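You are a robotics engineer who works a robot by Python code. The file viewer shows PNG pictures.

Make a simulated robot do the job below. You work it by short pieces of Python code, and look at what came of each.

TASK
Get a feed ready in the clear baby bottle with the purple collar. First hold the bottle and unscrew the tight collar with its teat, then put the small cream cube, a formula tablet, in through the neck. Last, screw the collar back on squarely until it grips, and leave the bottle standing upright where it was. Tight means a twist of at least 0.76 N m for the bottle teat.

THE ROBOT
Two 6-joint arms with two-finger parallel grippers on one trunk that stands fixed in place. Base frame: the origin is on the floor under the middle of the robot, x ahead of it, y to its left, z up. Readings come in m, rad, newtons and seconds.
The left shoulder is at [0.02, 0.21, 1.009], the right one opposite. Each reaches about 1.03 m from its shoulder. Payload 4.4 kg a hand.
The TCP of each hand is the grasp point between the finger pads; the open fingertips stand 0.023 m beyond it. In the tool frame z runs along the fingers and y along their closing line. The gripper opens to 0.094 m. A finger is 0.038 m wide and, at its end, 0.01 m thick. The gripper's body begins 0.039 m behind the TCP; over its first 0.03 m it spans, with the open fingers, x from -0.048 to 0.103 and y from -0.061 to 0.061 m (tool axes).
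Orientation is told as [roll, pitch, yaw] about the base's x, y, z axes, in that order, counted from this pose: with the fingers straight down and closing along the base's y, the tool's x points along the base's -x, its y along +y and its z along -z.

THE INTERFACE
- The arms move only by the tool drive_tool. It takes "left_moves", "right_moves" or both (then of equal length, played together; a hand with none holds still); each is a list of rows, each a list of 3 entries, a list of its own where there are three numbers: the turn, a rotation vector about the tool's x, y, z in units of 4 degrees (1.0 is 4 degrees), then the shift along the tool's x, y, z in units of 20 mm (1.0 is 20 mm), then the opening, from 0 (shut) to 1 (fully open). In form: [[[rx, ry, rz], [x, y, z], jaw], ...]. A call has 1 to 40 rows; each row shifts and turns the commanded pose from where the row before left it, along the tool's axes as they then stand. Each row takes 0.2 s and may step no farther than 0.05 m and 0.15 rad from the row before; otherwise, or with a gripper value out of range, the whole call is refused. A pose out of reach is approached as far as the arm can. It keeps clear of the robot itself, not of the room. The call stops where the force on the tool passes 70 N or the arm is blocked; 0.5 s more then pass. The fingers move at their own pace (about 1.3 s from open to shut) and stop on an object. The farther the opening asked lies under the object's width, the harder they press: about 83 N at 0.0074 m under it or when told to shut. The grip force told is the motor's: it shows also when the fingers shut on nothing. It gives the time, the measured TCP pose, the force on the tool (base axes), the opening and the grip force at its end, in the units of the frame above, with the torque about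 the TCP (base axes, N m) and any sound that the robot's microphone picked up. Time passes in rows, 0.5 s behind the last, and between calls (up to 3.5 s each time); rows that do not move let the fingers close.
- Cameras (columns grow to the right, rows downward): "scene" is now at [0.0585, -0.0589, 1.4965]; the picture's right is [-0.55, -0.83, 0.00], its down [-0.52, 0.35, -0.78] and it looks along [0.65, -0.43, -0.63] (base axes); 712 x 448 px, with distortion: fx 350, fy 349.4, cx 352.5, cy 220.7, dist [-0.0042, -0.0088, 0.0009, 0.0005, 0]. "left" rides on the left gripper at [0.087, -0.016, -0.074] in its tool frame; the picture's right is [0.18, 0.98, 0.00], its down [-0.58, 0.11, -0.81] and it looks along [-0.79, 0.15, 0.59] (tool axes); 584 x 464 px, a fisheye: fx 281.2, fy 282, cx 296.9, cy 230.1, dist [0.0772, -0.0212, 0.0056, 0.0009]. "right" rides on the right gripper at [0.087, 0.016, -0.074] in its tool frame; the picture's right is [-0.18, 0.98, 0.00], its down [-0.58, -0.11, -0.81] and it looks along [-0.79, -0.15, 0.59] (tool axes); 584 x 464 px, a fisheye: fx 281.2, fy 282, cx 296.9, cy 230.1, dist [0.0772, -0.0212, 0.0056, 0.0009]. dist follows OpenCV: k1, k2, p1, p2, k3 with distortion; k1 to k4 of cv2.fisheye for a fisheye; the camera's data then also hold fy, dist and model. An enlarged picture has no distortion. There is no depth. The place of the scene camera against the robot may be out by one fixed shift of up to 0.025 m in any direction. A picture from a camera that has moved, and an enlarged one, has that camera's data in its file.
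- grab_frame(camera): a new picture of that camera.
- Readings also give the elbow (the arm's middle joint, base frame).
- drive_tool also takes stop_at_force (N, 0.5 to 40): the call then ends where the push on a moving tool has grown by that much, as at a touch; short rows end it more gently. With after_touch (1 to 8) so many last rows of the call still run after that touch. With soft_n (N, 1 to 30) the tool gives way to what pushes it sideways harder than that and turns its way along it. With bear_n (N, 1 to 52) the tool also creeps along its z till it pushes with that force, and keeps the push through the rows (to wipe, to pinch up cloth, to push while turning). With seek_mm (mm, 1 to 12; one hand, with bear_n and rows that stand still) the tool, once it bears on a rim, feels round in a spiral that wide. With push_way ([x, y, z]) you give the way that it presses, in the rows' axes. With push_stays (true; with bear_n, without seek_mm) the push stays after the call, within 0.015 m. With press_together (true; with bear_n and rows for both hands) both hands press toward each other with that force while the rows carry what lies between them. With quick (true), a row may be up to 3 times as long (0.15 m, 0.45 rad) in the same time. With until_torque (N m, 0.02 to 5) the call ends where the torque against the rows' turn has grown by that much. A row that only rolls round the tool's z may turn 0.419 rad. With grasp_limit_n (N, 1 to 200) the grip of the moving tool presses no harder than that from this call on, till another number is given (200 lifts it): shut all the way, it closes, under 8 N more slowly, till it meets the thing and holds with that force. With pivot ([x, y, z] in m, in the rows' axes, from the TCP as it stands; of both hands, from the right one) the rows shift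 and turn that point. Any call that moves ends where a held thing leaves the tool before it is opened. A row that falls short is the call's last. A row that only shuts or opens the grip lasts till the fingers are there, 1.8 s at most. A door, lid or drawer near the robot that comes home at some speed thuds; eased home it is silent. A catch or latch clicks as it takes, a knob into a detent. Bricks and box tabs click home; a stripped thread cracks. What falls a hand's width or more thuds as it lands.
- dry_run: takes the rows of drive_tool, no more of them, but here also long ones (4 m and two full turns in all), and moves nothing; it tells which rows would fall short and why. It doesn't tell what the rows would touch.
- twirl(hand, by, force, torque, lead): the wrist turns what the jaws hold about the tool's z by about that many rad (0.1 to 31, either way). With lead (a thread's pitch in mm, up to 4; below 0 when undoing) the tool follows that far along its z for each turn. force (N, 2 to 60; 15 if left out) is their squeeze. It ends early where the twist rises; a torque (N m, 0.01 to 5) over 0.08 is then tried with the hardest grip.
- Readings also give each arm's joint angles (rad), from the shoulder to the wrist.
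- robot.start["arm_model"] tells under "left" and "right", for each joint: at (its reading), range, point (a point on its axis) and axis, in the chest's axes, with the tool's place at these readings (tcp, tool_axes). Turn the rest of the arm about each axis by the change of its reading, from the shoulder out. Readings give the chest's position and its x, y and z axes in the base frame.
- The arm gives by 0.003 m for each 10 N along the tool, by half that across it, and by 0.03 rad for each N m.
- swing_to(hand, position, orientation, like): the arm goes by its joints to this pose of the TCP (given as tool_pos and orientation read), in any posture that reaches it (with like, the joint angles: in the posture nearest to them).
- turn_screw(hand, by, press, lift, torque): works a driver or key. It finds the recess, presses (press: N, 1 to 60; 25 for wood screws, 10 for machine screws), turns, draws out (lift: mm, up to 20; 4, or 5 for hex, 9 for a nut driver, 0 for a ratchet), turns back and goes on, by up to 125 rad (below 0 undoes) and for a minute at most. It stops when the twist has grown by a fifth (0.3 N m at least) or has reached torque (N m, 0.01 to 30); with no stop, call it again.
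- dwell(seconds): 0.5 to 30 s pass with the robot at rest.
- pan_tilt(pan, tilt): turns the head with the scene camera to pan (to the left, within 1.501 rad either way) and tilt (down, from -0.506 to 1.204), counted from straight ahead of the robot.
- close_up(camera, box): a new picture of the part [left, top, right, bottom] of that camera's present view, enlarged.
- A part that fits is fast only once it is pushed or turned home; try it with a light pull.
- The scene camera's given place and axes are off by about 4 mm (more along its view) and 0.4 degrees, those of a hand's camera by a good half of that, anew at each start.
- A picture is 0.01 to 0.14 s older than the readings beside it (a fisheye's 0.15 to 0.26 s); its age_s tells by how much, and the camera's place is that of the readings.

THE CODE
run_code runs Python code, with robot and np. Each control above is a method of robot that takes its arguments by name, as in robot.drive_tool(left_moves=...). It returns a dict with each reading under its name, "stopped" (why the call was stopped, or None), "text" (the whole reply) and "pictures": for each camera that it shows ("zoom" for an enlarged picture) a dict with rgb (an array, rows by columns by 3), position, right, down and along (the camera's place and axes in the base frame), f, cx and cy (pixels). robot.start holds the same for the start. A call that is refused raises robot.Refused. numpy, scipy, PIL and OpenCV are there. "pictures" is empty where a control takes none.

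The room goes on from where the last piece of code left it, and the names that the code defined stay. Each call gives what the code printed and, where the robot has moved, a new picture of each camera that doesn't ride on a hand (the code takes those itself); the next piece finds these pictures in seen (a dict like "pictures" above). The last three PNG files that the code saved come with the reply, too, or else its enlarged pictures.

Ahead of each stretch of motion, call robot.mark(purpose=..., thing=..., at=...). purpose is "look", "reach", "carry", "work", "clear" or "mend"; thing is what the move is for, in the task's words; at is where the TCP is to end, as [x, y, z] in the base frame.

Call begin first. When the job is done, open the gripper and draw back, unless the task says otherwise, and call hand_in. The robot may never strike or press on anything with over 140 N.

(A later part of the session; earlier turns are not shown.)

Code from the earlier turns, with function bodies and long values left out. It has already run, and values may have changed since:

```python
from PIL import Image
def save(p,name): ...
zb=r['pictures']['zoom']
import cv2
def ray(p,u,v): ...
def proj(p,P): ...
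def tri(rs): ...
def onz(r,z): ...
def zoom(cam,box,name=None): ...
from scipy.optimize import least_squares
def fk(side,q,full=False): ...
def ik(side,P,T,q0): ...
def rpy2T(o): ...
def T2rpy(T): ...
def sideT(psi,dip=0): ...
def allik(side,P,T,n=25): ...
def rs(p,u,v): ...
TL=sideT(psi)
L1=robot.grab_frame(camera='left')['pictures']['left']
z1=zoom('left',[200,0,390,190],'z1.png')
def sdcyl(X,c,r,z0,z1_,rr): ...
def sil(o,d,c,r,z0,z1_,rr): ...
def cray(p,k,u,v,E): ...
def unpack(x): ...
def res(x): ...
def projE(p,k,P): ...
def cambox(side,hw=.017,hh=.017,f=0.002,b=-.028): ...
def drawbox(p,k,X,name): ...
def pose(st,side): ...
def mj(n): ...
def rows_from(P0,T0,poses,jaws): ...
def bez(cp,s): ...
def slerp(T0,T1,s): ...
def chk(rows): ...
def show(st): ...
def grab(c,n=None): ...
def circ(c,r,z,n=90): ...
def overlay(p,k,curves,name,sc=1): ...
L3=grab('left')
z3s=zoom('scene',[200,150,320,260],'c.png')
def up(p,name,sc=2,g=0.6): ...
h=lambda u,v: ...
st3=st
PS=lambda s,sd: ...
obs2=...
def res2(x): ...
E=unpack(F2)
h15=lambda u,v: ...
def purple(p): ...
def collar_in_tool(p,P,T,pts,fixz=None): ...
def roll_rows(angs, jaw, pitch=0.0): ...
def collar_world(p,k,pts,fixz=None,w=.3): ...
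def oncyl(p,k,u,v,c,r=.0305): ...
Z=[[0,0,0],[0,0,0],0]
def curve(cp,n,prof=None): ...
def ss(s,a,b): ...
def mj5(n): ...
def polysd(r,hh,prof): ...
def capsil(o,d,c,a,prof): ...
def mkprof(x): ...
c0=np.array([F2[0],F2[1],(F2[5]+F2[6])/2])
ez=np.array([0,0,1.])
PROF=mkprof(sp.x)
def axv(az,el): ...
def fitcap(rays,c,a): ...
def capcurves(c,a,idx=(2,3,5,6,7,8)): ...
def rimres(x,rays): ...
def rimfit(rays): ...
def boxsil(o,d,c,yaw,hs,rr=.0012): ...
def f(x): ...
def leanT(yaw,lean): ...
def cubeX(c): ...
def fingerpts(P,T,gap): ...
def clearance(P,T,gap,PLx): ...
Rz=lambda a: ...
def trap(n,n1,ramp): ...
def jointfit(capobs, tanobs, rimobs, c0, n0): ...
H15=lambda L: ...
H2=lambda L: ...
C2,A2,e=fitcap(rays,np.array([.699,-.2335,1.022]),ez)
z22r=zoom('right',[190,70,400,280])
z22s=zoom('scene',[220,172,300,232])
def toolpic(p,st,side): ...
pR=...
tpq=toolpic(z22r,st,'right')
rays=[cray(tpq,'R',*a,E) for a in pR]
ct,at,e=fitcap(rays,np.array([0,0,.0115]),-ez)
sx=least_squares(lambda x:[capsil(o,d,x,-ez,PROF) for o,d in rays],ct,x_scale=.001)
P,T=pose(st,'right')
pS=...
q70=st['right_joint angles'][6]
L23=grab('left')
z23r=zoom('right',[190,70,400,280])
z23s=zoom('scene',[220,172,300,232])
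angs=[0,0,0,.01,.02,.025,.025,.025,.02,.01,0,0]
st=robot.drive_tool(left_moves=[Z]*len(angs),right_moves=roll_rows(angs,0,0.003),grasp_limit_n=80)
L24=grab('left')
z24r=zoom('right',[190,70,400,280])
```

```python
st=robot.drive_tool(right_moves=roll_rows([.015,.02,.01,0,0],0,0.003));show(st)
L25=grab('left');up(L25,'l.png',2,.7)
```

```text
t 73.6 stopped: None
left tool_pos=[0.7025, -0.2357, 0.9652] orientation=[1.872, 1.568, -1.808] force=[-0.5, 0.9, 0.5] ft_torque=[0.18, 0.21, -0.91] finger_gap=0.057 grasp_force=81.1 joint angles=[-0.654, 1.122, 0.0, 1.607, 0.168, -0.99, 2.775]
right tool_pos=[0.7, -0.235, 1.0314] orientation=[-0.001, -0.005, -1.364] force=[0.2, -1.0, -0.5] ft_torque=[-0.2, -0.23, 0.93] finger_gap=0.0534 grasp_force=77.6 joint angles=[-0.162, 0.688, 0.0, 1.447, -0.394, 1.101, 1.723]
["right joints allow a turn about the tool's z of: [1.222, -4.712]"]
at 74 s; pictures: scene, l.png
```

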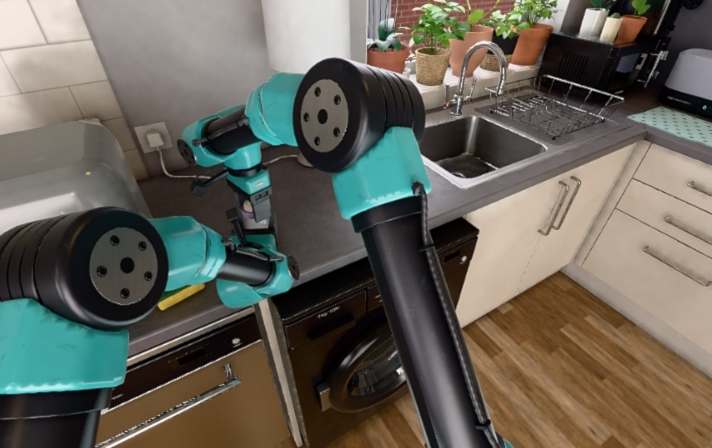

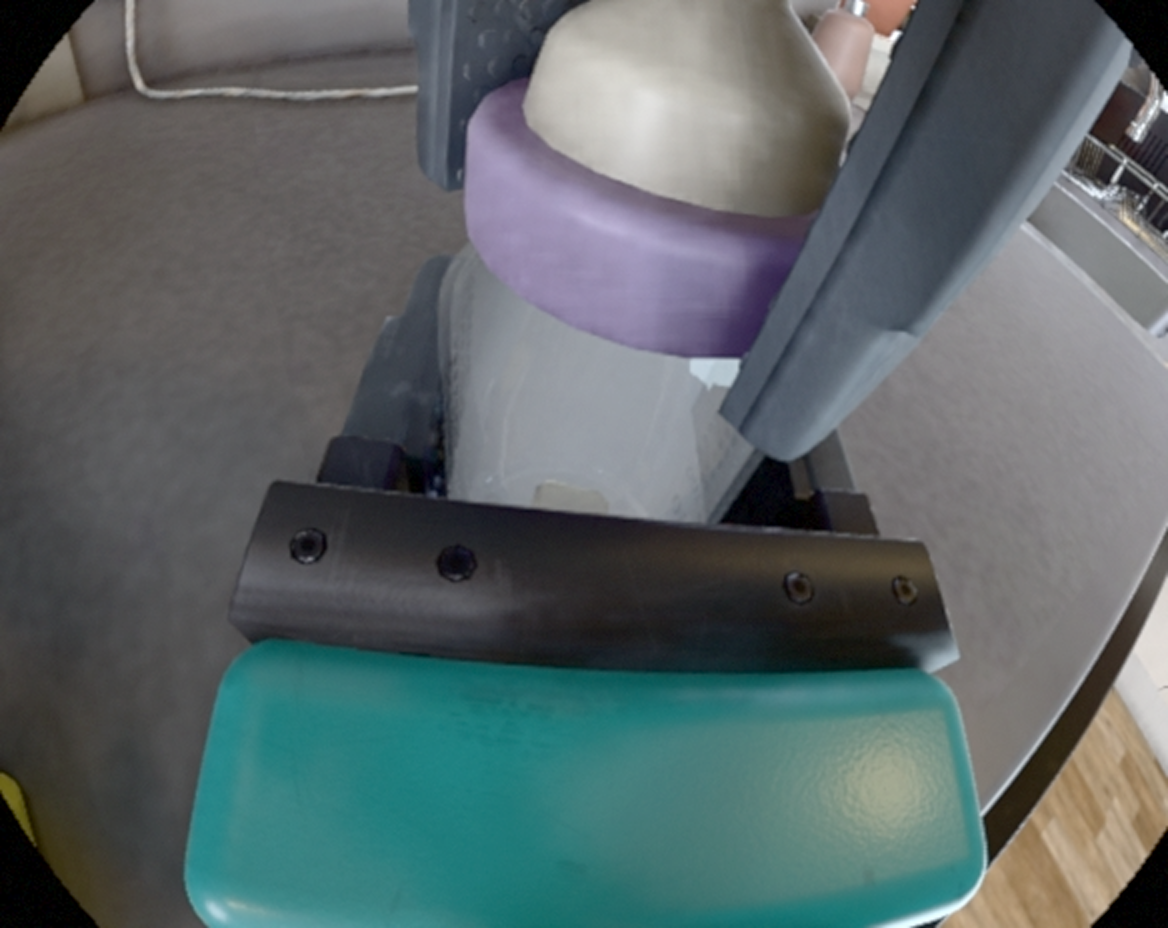

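```python
z25r=zoom('right',[190,70,400,280])
def g(p,gm=.6): return (255*(np.asarray(p['rgb'])/255.)**gm).astype('uint8')
im=np.vstack([cv2.resize(g(p)[150:330,110:470],None,fx=2.5,fy=2.5,interpolation=cv2.INTER_CUBIC) for p in(z23r,z24r,z25r)]);Image.fromarray(im).save('a.png')
pL=H2([(468,130),(464,200),(480,255),(540,308),(620,343),(700,358),(735,358),(495,90),(530,85),(560,18),(830,70),(850,125)])
def inleft(p,stt,pts):
    tp_=toolpic(p,stt,'left');return fitcap([cray(tp_,'L',*a,E) for a in pts],np.array([.053,0,-.002]),np.array([1.,0,0]))
def inleft_fixed(p,stt,pts):
    tp_=toolpic(p,stt,'left');rs_=[cray(tp_,'L',*a,E) for a in pts]
    return least_squares(lambda x:[capsil(o,d,x,np.array([1.,0,0]),PROF) for o,d in rs_],[.053,0,-.002],x_scale=.001).x
print('now',inleft_fixed(L25,st,pL),inleft(L25,st,pL))
p3=obs2[0][3]+H2([(533,68),(560,12),(818,58),(835,108)])
print('start',inleft_fixed(L3,st3,p3),inleft(L3,st3,p3))
z25s=zoom('scene',[200,150,320,260]);Image.fromarray(np.hstack([cv2.resize(g(p,.8)[150:340,240:420],None,fx=3,fy=3,interpolation=cv2.INTER_CUBIC) for p in(z3s,z25s)])).save('b.png')
```

```text
now [ 0.053   0.0005 -0.0017] (array([ 0.0532,  0.0005, -0.0027]), array([ 0.9989, -0.0002,  0.0461]), np.float64(0.00022496776507363738))
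start [0.0533 0.0005 0.0036] (array([0.0534, 0.0005, 0.0036]), array([ 1.    , -0.0081,  0.0041]), np.float64(0.00019661323615000468))
at 74 s; pictures: a.png, b.png
```

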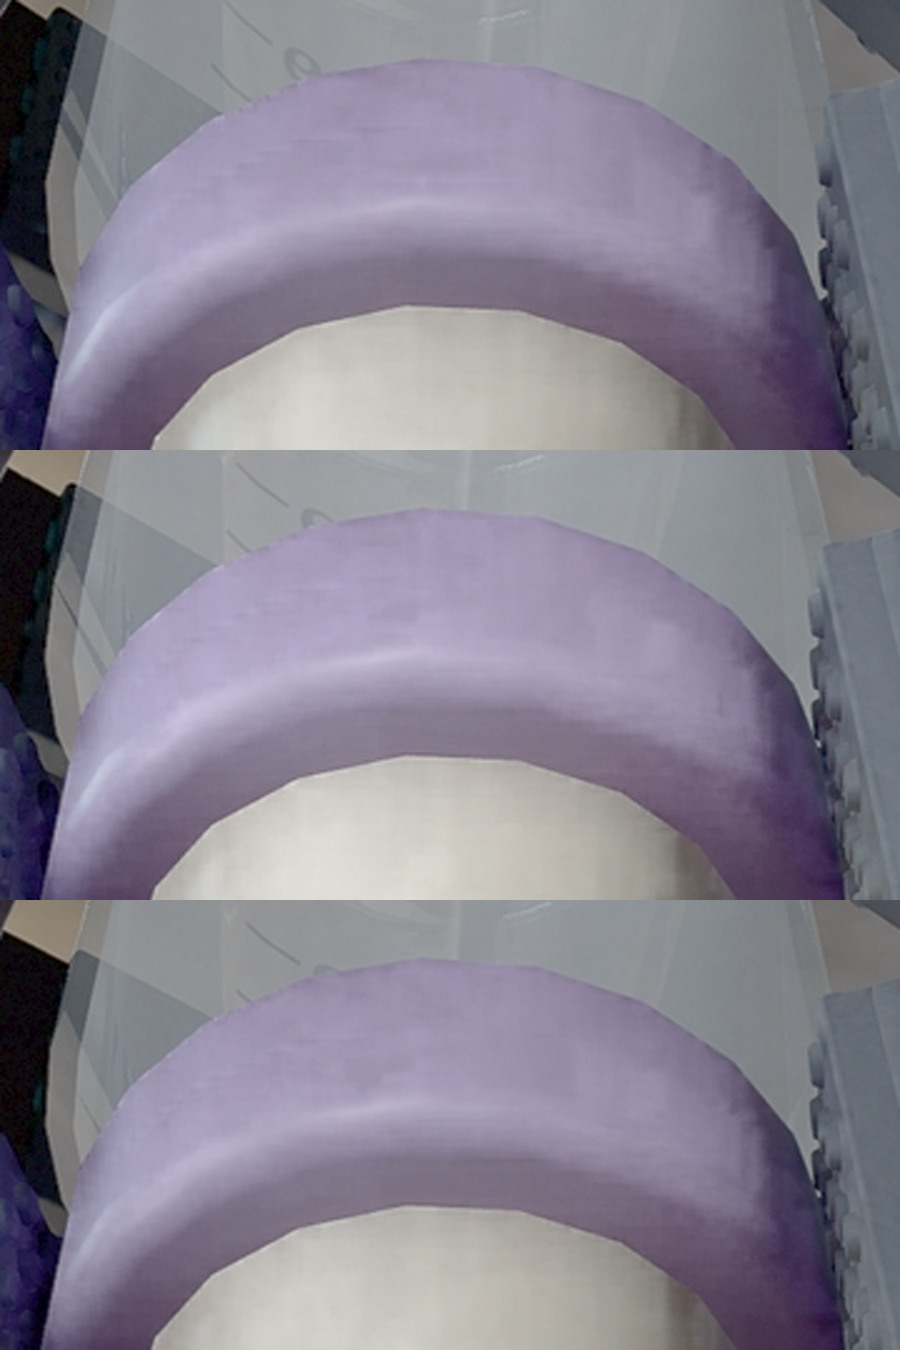

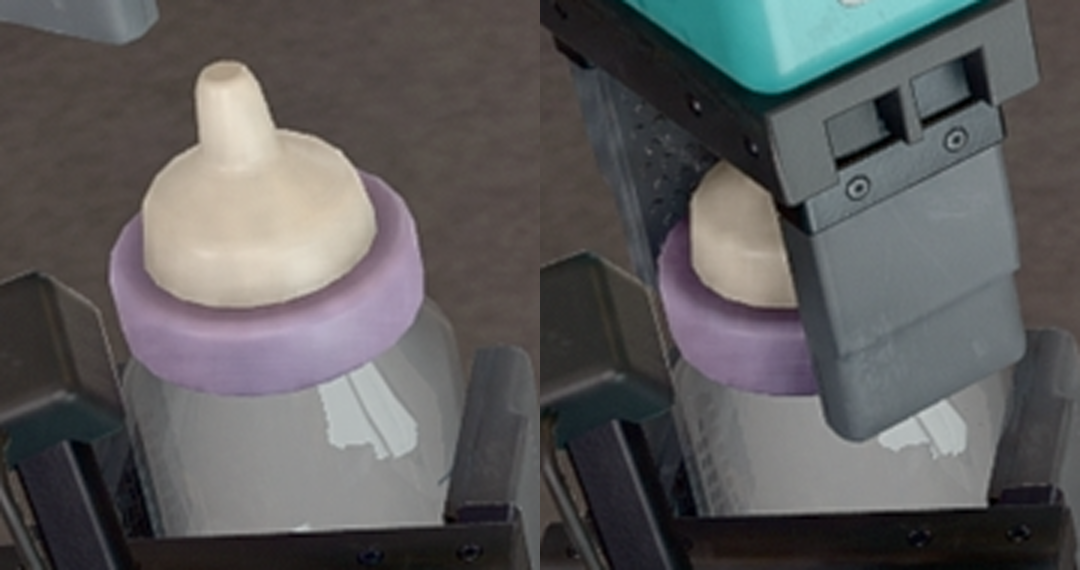

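```python
for i in range(2):
    st=robot.dwell(seconds=0.5);print(st['time'],st['left_ft_torque'],st['right_ft_torque'],st['right_force'],st['right_joint angles'][6],st['text'].split('\n')[-1])
```

```text
74.1 [0.18, 0.17, -0.84] [-0.24, -0.21, 0.83] [0.6, -0.7, 0.0] 1.724 head pan, tilt: [-0.586, 0.675]
74.6 [0.08, -0.04, -0.81] [-0.15, 0.02, 0.81] [0.4, -1.7, 0.0] 1.724 head pan, tilt: [-0.586, 0.675]
at 75 s; pictures: scene
```

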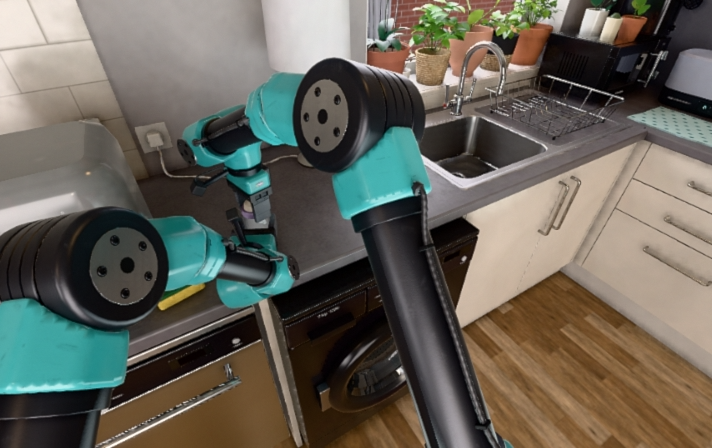

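```python
st=robot.drive_tool(right_moves=roll_rows([.011]*22,0,0.003),until_torque=0.35);show(st)
print('turned',st['right_joint angles'][6]-q70)
L26=grab('left');up(L26,'l.png',2,.7)
z26r=zoom('right',[190,70,400,280]);up(z26r,'a.png',1.5,.6)
```

```text
t 76.9 stopped: stopped in row 5 (right hand): the torque grew by the amount asked; the commanded pose is now the measured one
left tool_pos=[0.7027, -0.2356, 0.9653] orientation=[1.657, 1.562, -2.018] force=[0.9, 1.2, 0.9] ft_torque=[0.01, 0.03, -0.33] finger_gap=0.057 grasp_force=80.2 joint angles=[-0.654, 1.124, 0.0, 1.606, 0.176, -0.99, 2.775]
right tool_pos=[0.7003, -0.2347, 1.0314] orientation=[-0.006, -0.007, -1.397] force=[-0.2, -0.7, 0.8] ft_torque=[-0.04, 0.0, 0.35] finger_gap=0.0534 grasp_force=77.3 joint angles=[-0.164, 0.689, 0.0, 1.443, -0.396, 1.107, 1.759]
["right joints allow a turn about the tool's z of: [1.222, -4.712]", 'stopped in row 5 (right hand): the torque grew by the amount asked; the commanded pose is now the measured one']
turned 4.55
at 77 s; pictures: scene, l.png, a.png
```

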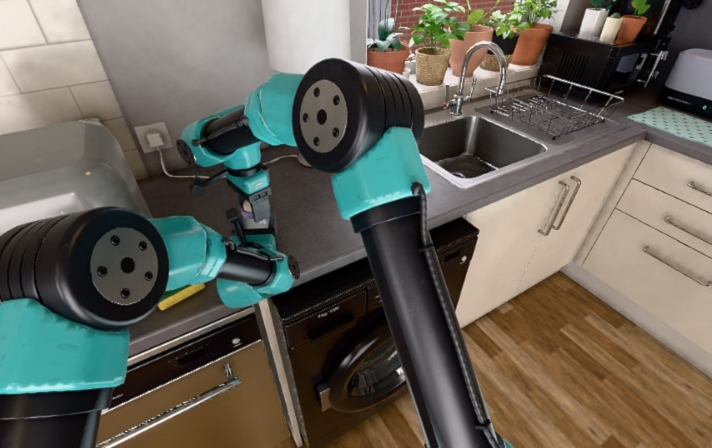

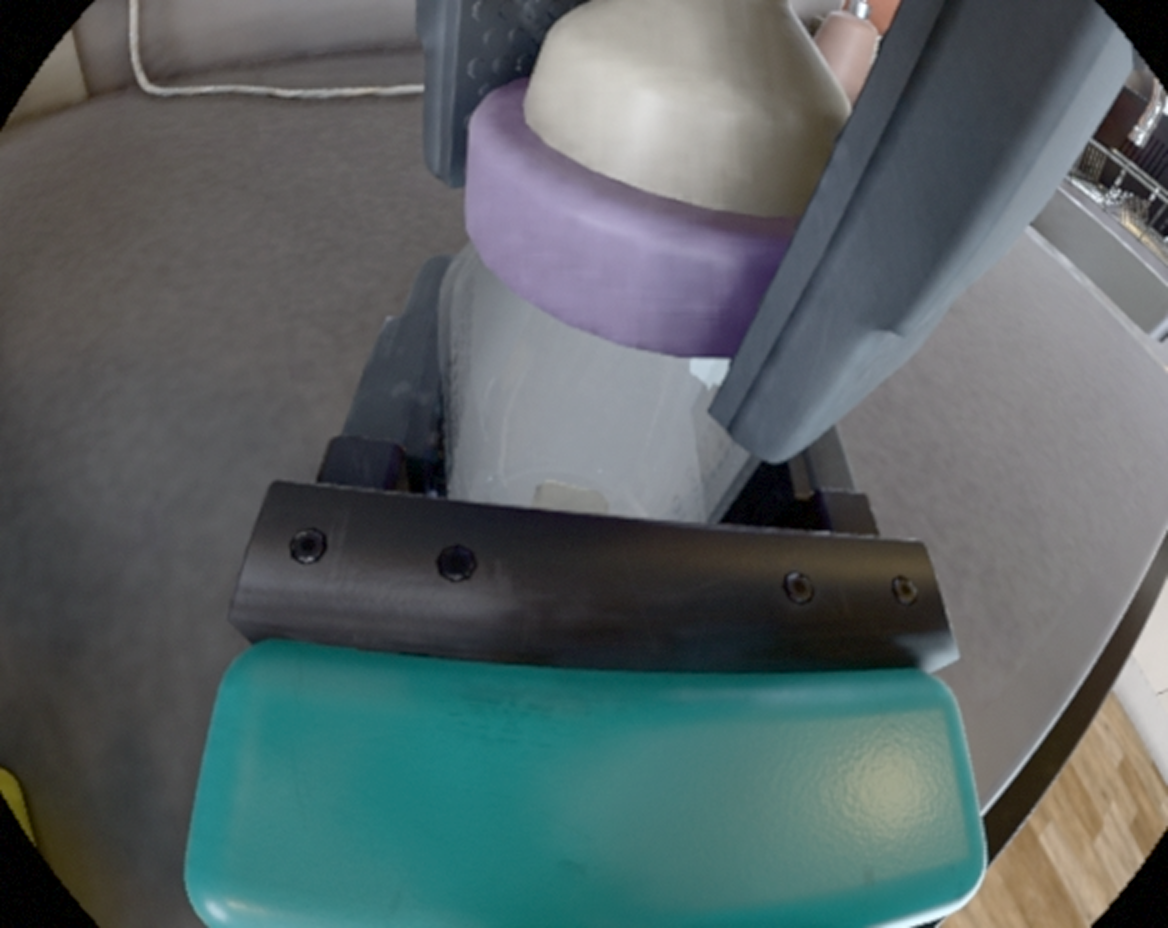

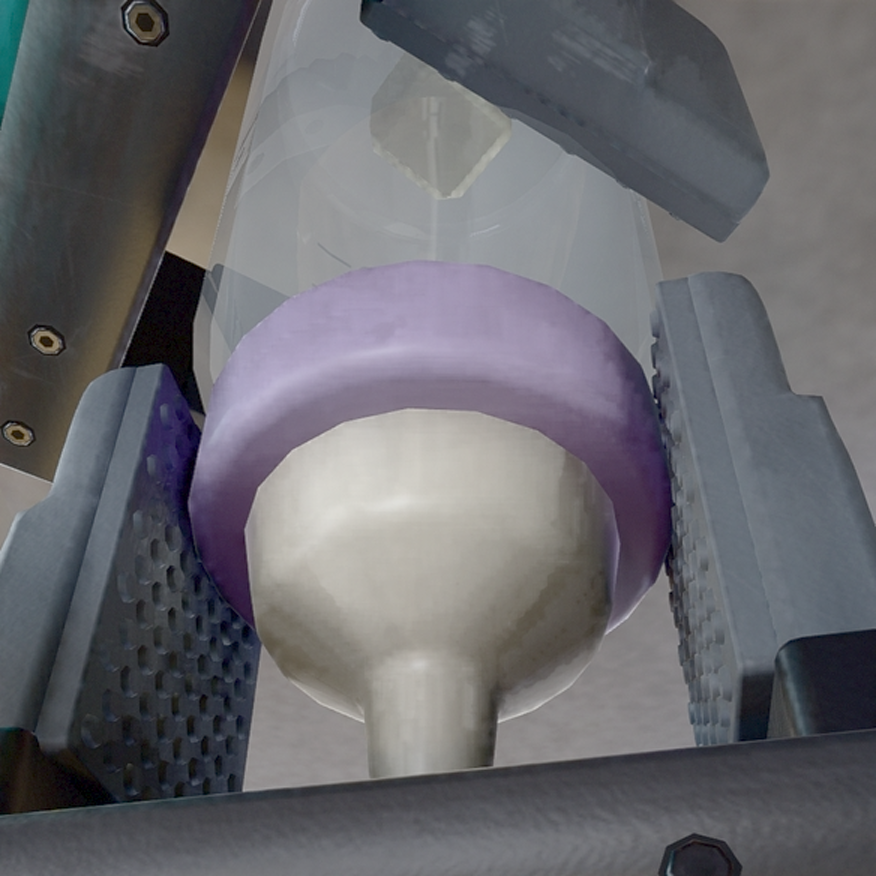

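```python
PR,Tc=pose(st,'right');PL,_=pose(st,'left')
ER=np.array([.62,-.36,1.19]);ELp=PL-.14*TL[:,2]+[0,0,.04]
n=16
X,s=curve([PR,PR+[0,0,.06],PR+[0,0,.11],PR+[-.02,-.04,.15],ER],n)
rr=[[[0,0,0],[0,0,0],.8]]+rows_from(PR,Tc,[(x,Tc) for x in X],[.8]*7+[1]*9)
m=12
Lp=[PL]*(n-m)+[bez([PL,PL-.06*TL[:,2]+[0,0,.005],ELp],a) for a in mj(m)]
lr=[Z]+rows_from(PL,TL,[(x,TL) for x in Lp],[1]*n)
print(X[:9],chk(rr),chk(lr));d=robot.dry_run(left_moves=lr,right_moves=rr);print(d['text']);assert 'every row' in d['text']
robot.mark(purpose='clear',thing='baby bottle',at=ER.tolist())
st=robot.drive_tool(left_moves=lr,right_moves=rr);show(st)
zf=zoom('left',[200,0,390,190]);Image.fromarray(np.hstack([g(z1,.8),g(zf,.8)])).save('a.png')
zfs=zoom('scene',[205,170,315,270]);Image.fromarray(np.hstack([g(zb,.9)[:,180:520],g(zfs,.9)[:,180:520]])).save('b.png')
Rf=grab('right');up(Rf,'r.png',1.5,.8)
```

```text
[[ 0.7003 -0.2347  1.0343]
 [ 0.7003 -0.2347  1.0427]
 [ 0.7003 -0.2347  1.0556]
 [ 0.7002 -0.2349  1.0724]
 [ 0.6999 -0.2355  1.0922]
 [ 0.6988 -0.2376  1.1142]
 [ 0.6958 -0.2438  1.1368]
 [ 0.6892 -0.2562  1.1565]
 [ 0.6786 -0.2739  1.1695]] (np.float64(0.0), np.float64(0.024340588292769704)) (np.float64(0.0), np.float64(0.018456568175971858))
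every row is in reach
t 81.0 stopped: None
left tool_pos=[0.5828, -0.1627, 1.0078] orientation=[1.593, 1.564, -2.088] force=[0.3, 0.4, -0.4] ft_torque=[0.0, 0.0, 0.02] finger_gap=0.0938 grasp_force=0.1 joint angles=[-0.712, 0.892, 0.0, 2.068, 0.208, -1.215, 2.806]
right tool_pos=[0.6185, -0.3589, 1.1886] orientation=[-0.004, -0.007, -1.407] force=[-0.1, 0.0, 0.7] ft_torque=[-0.03, 0.02, 0.0] finger_gap=0.0939 grasp_force=0.0 joint angles=[-0.084, 0.4, 0.0, 1.426, -0.365, 1.365, 1.574]
["left joints allow a turn about the tool's z of: [5.76, -0.175]", "right joints allow a turn about the tool's z of: [1.396, -4.538]"]
at 81 s; pictures: scene, a.png, b.png, r.png
```

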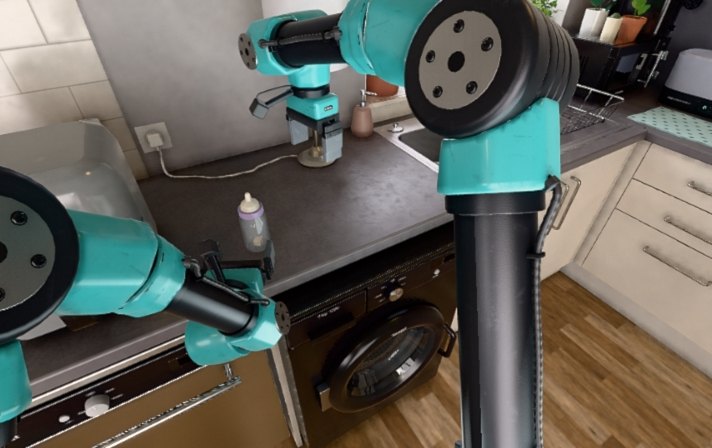

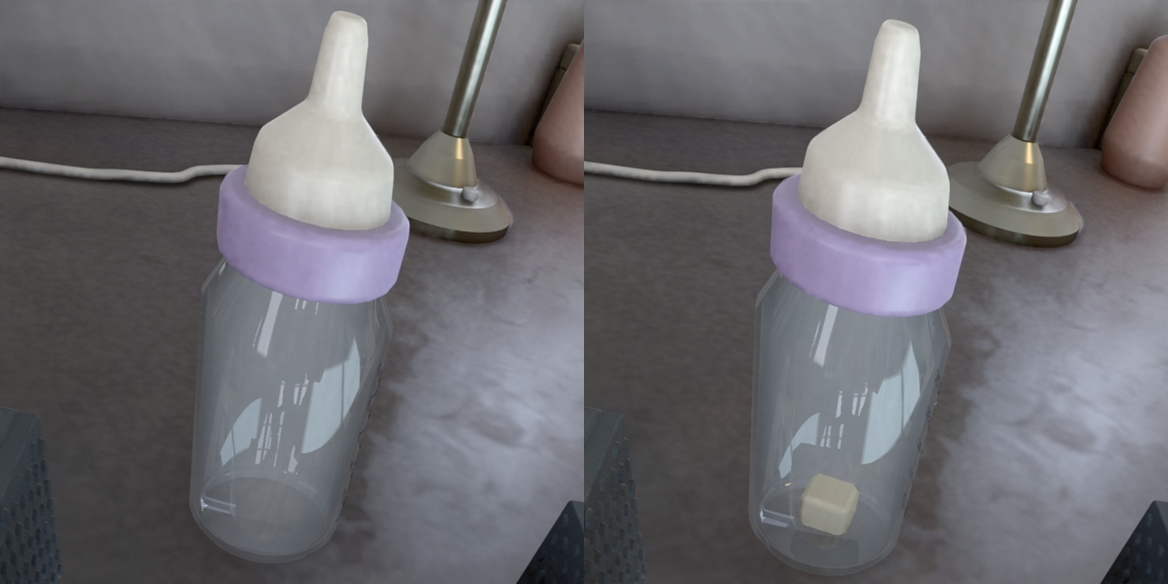

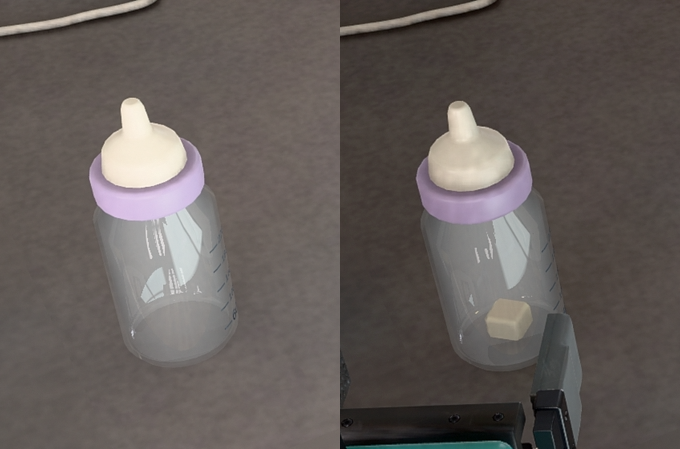

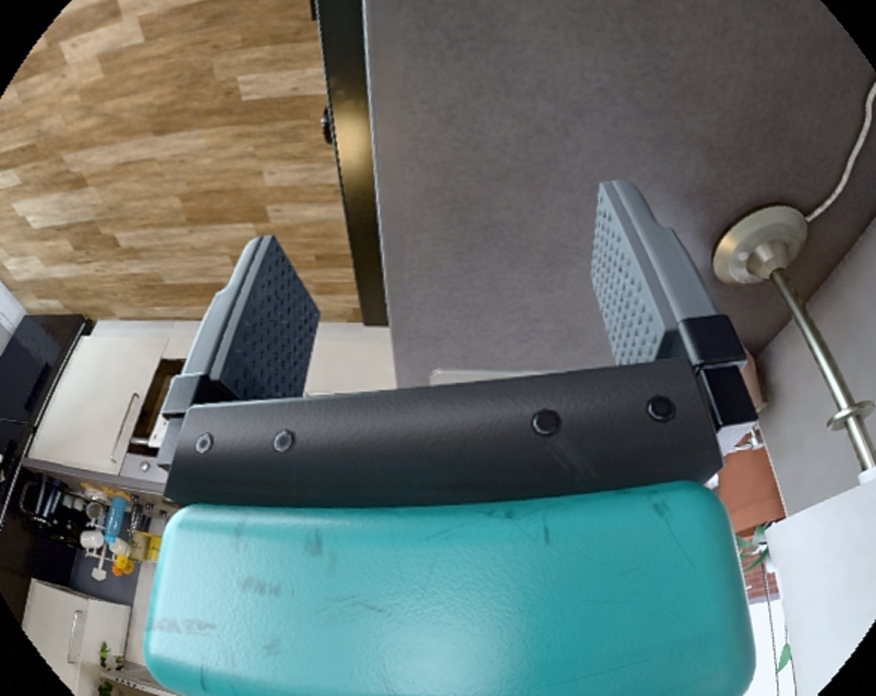

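```python
pl=[(u-584,v) for u,v in[(772,200),(771,255),(785,281),(830,303),(890,316),(935,309),(955,290),(966,240),(955,215),(790,178),(804,160),(816,135),(858,108),(880,27),(898,19),(919,35),(916,125),(944,168)]]
ps=[(u-340+180,v) for u,v in[(457,100),(447,108),(469,107),(416,176),(421,204),(441,218),(468,223),(501,216),(526,199),(532,181),(525,153)]]
c,a,e=fitcap([cray(zf,'L',*p,E) for p in pl]+[cray(zfs,'S',*p,E) for p in ps],np.array([.699,-.227,1.0185]),ez)
print('collar now',c,'tilt deg',np.degrees(np.arccos(a[2])),e,'start',c0,'moved',np.linalg.norm((c-c0)[:2]))
Lf=grab('left');Image.fromarray(np.hstack([g(L1,.8),g(Lf,.8)])).save('a.png')
```

```text
collar now [ 0.7011 -0.2261  1.0187] tilt deg 0.20875927063406216 0.00033298593630610914 start [ 0.6993 -0.2329  1.0185] moved 0.007050278638512179
at 81 s; pictures: a.png
```

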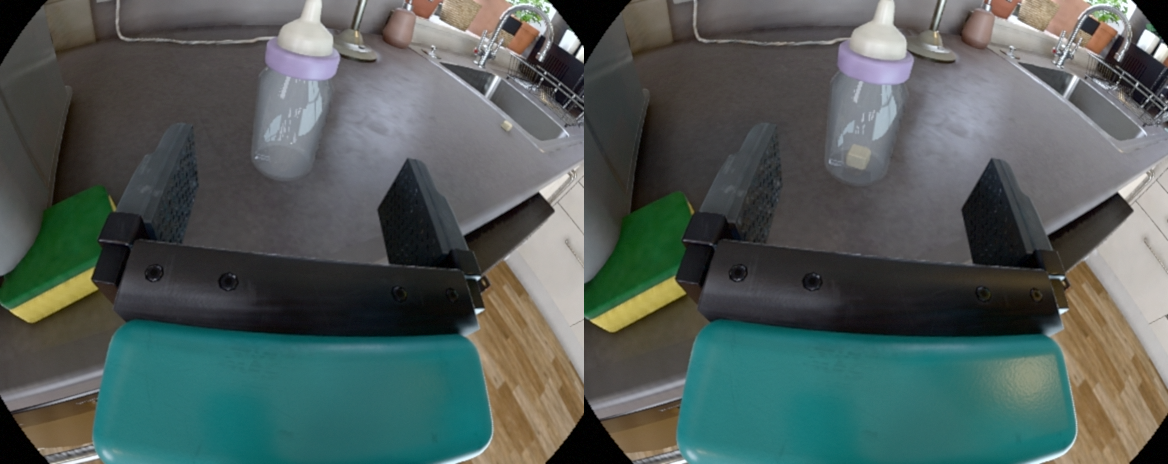

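Request:
hand_in()

```text
Handed in.
```

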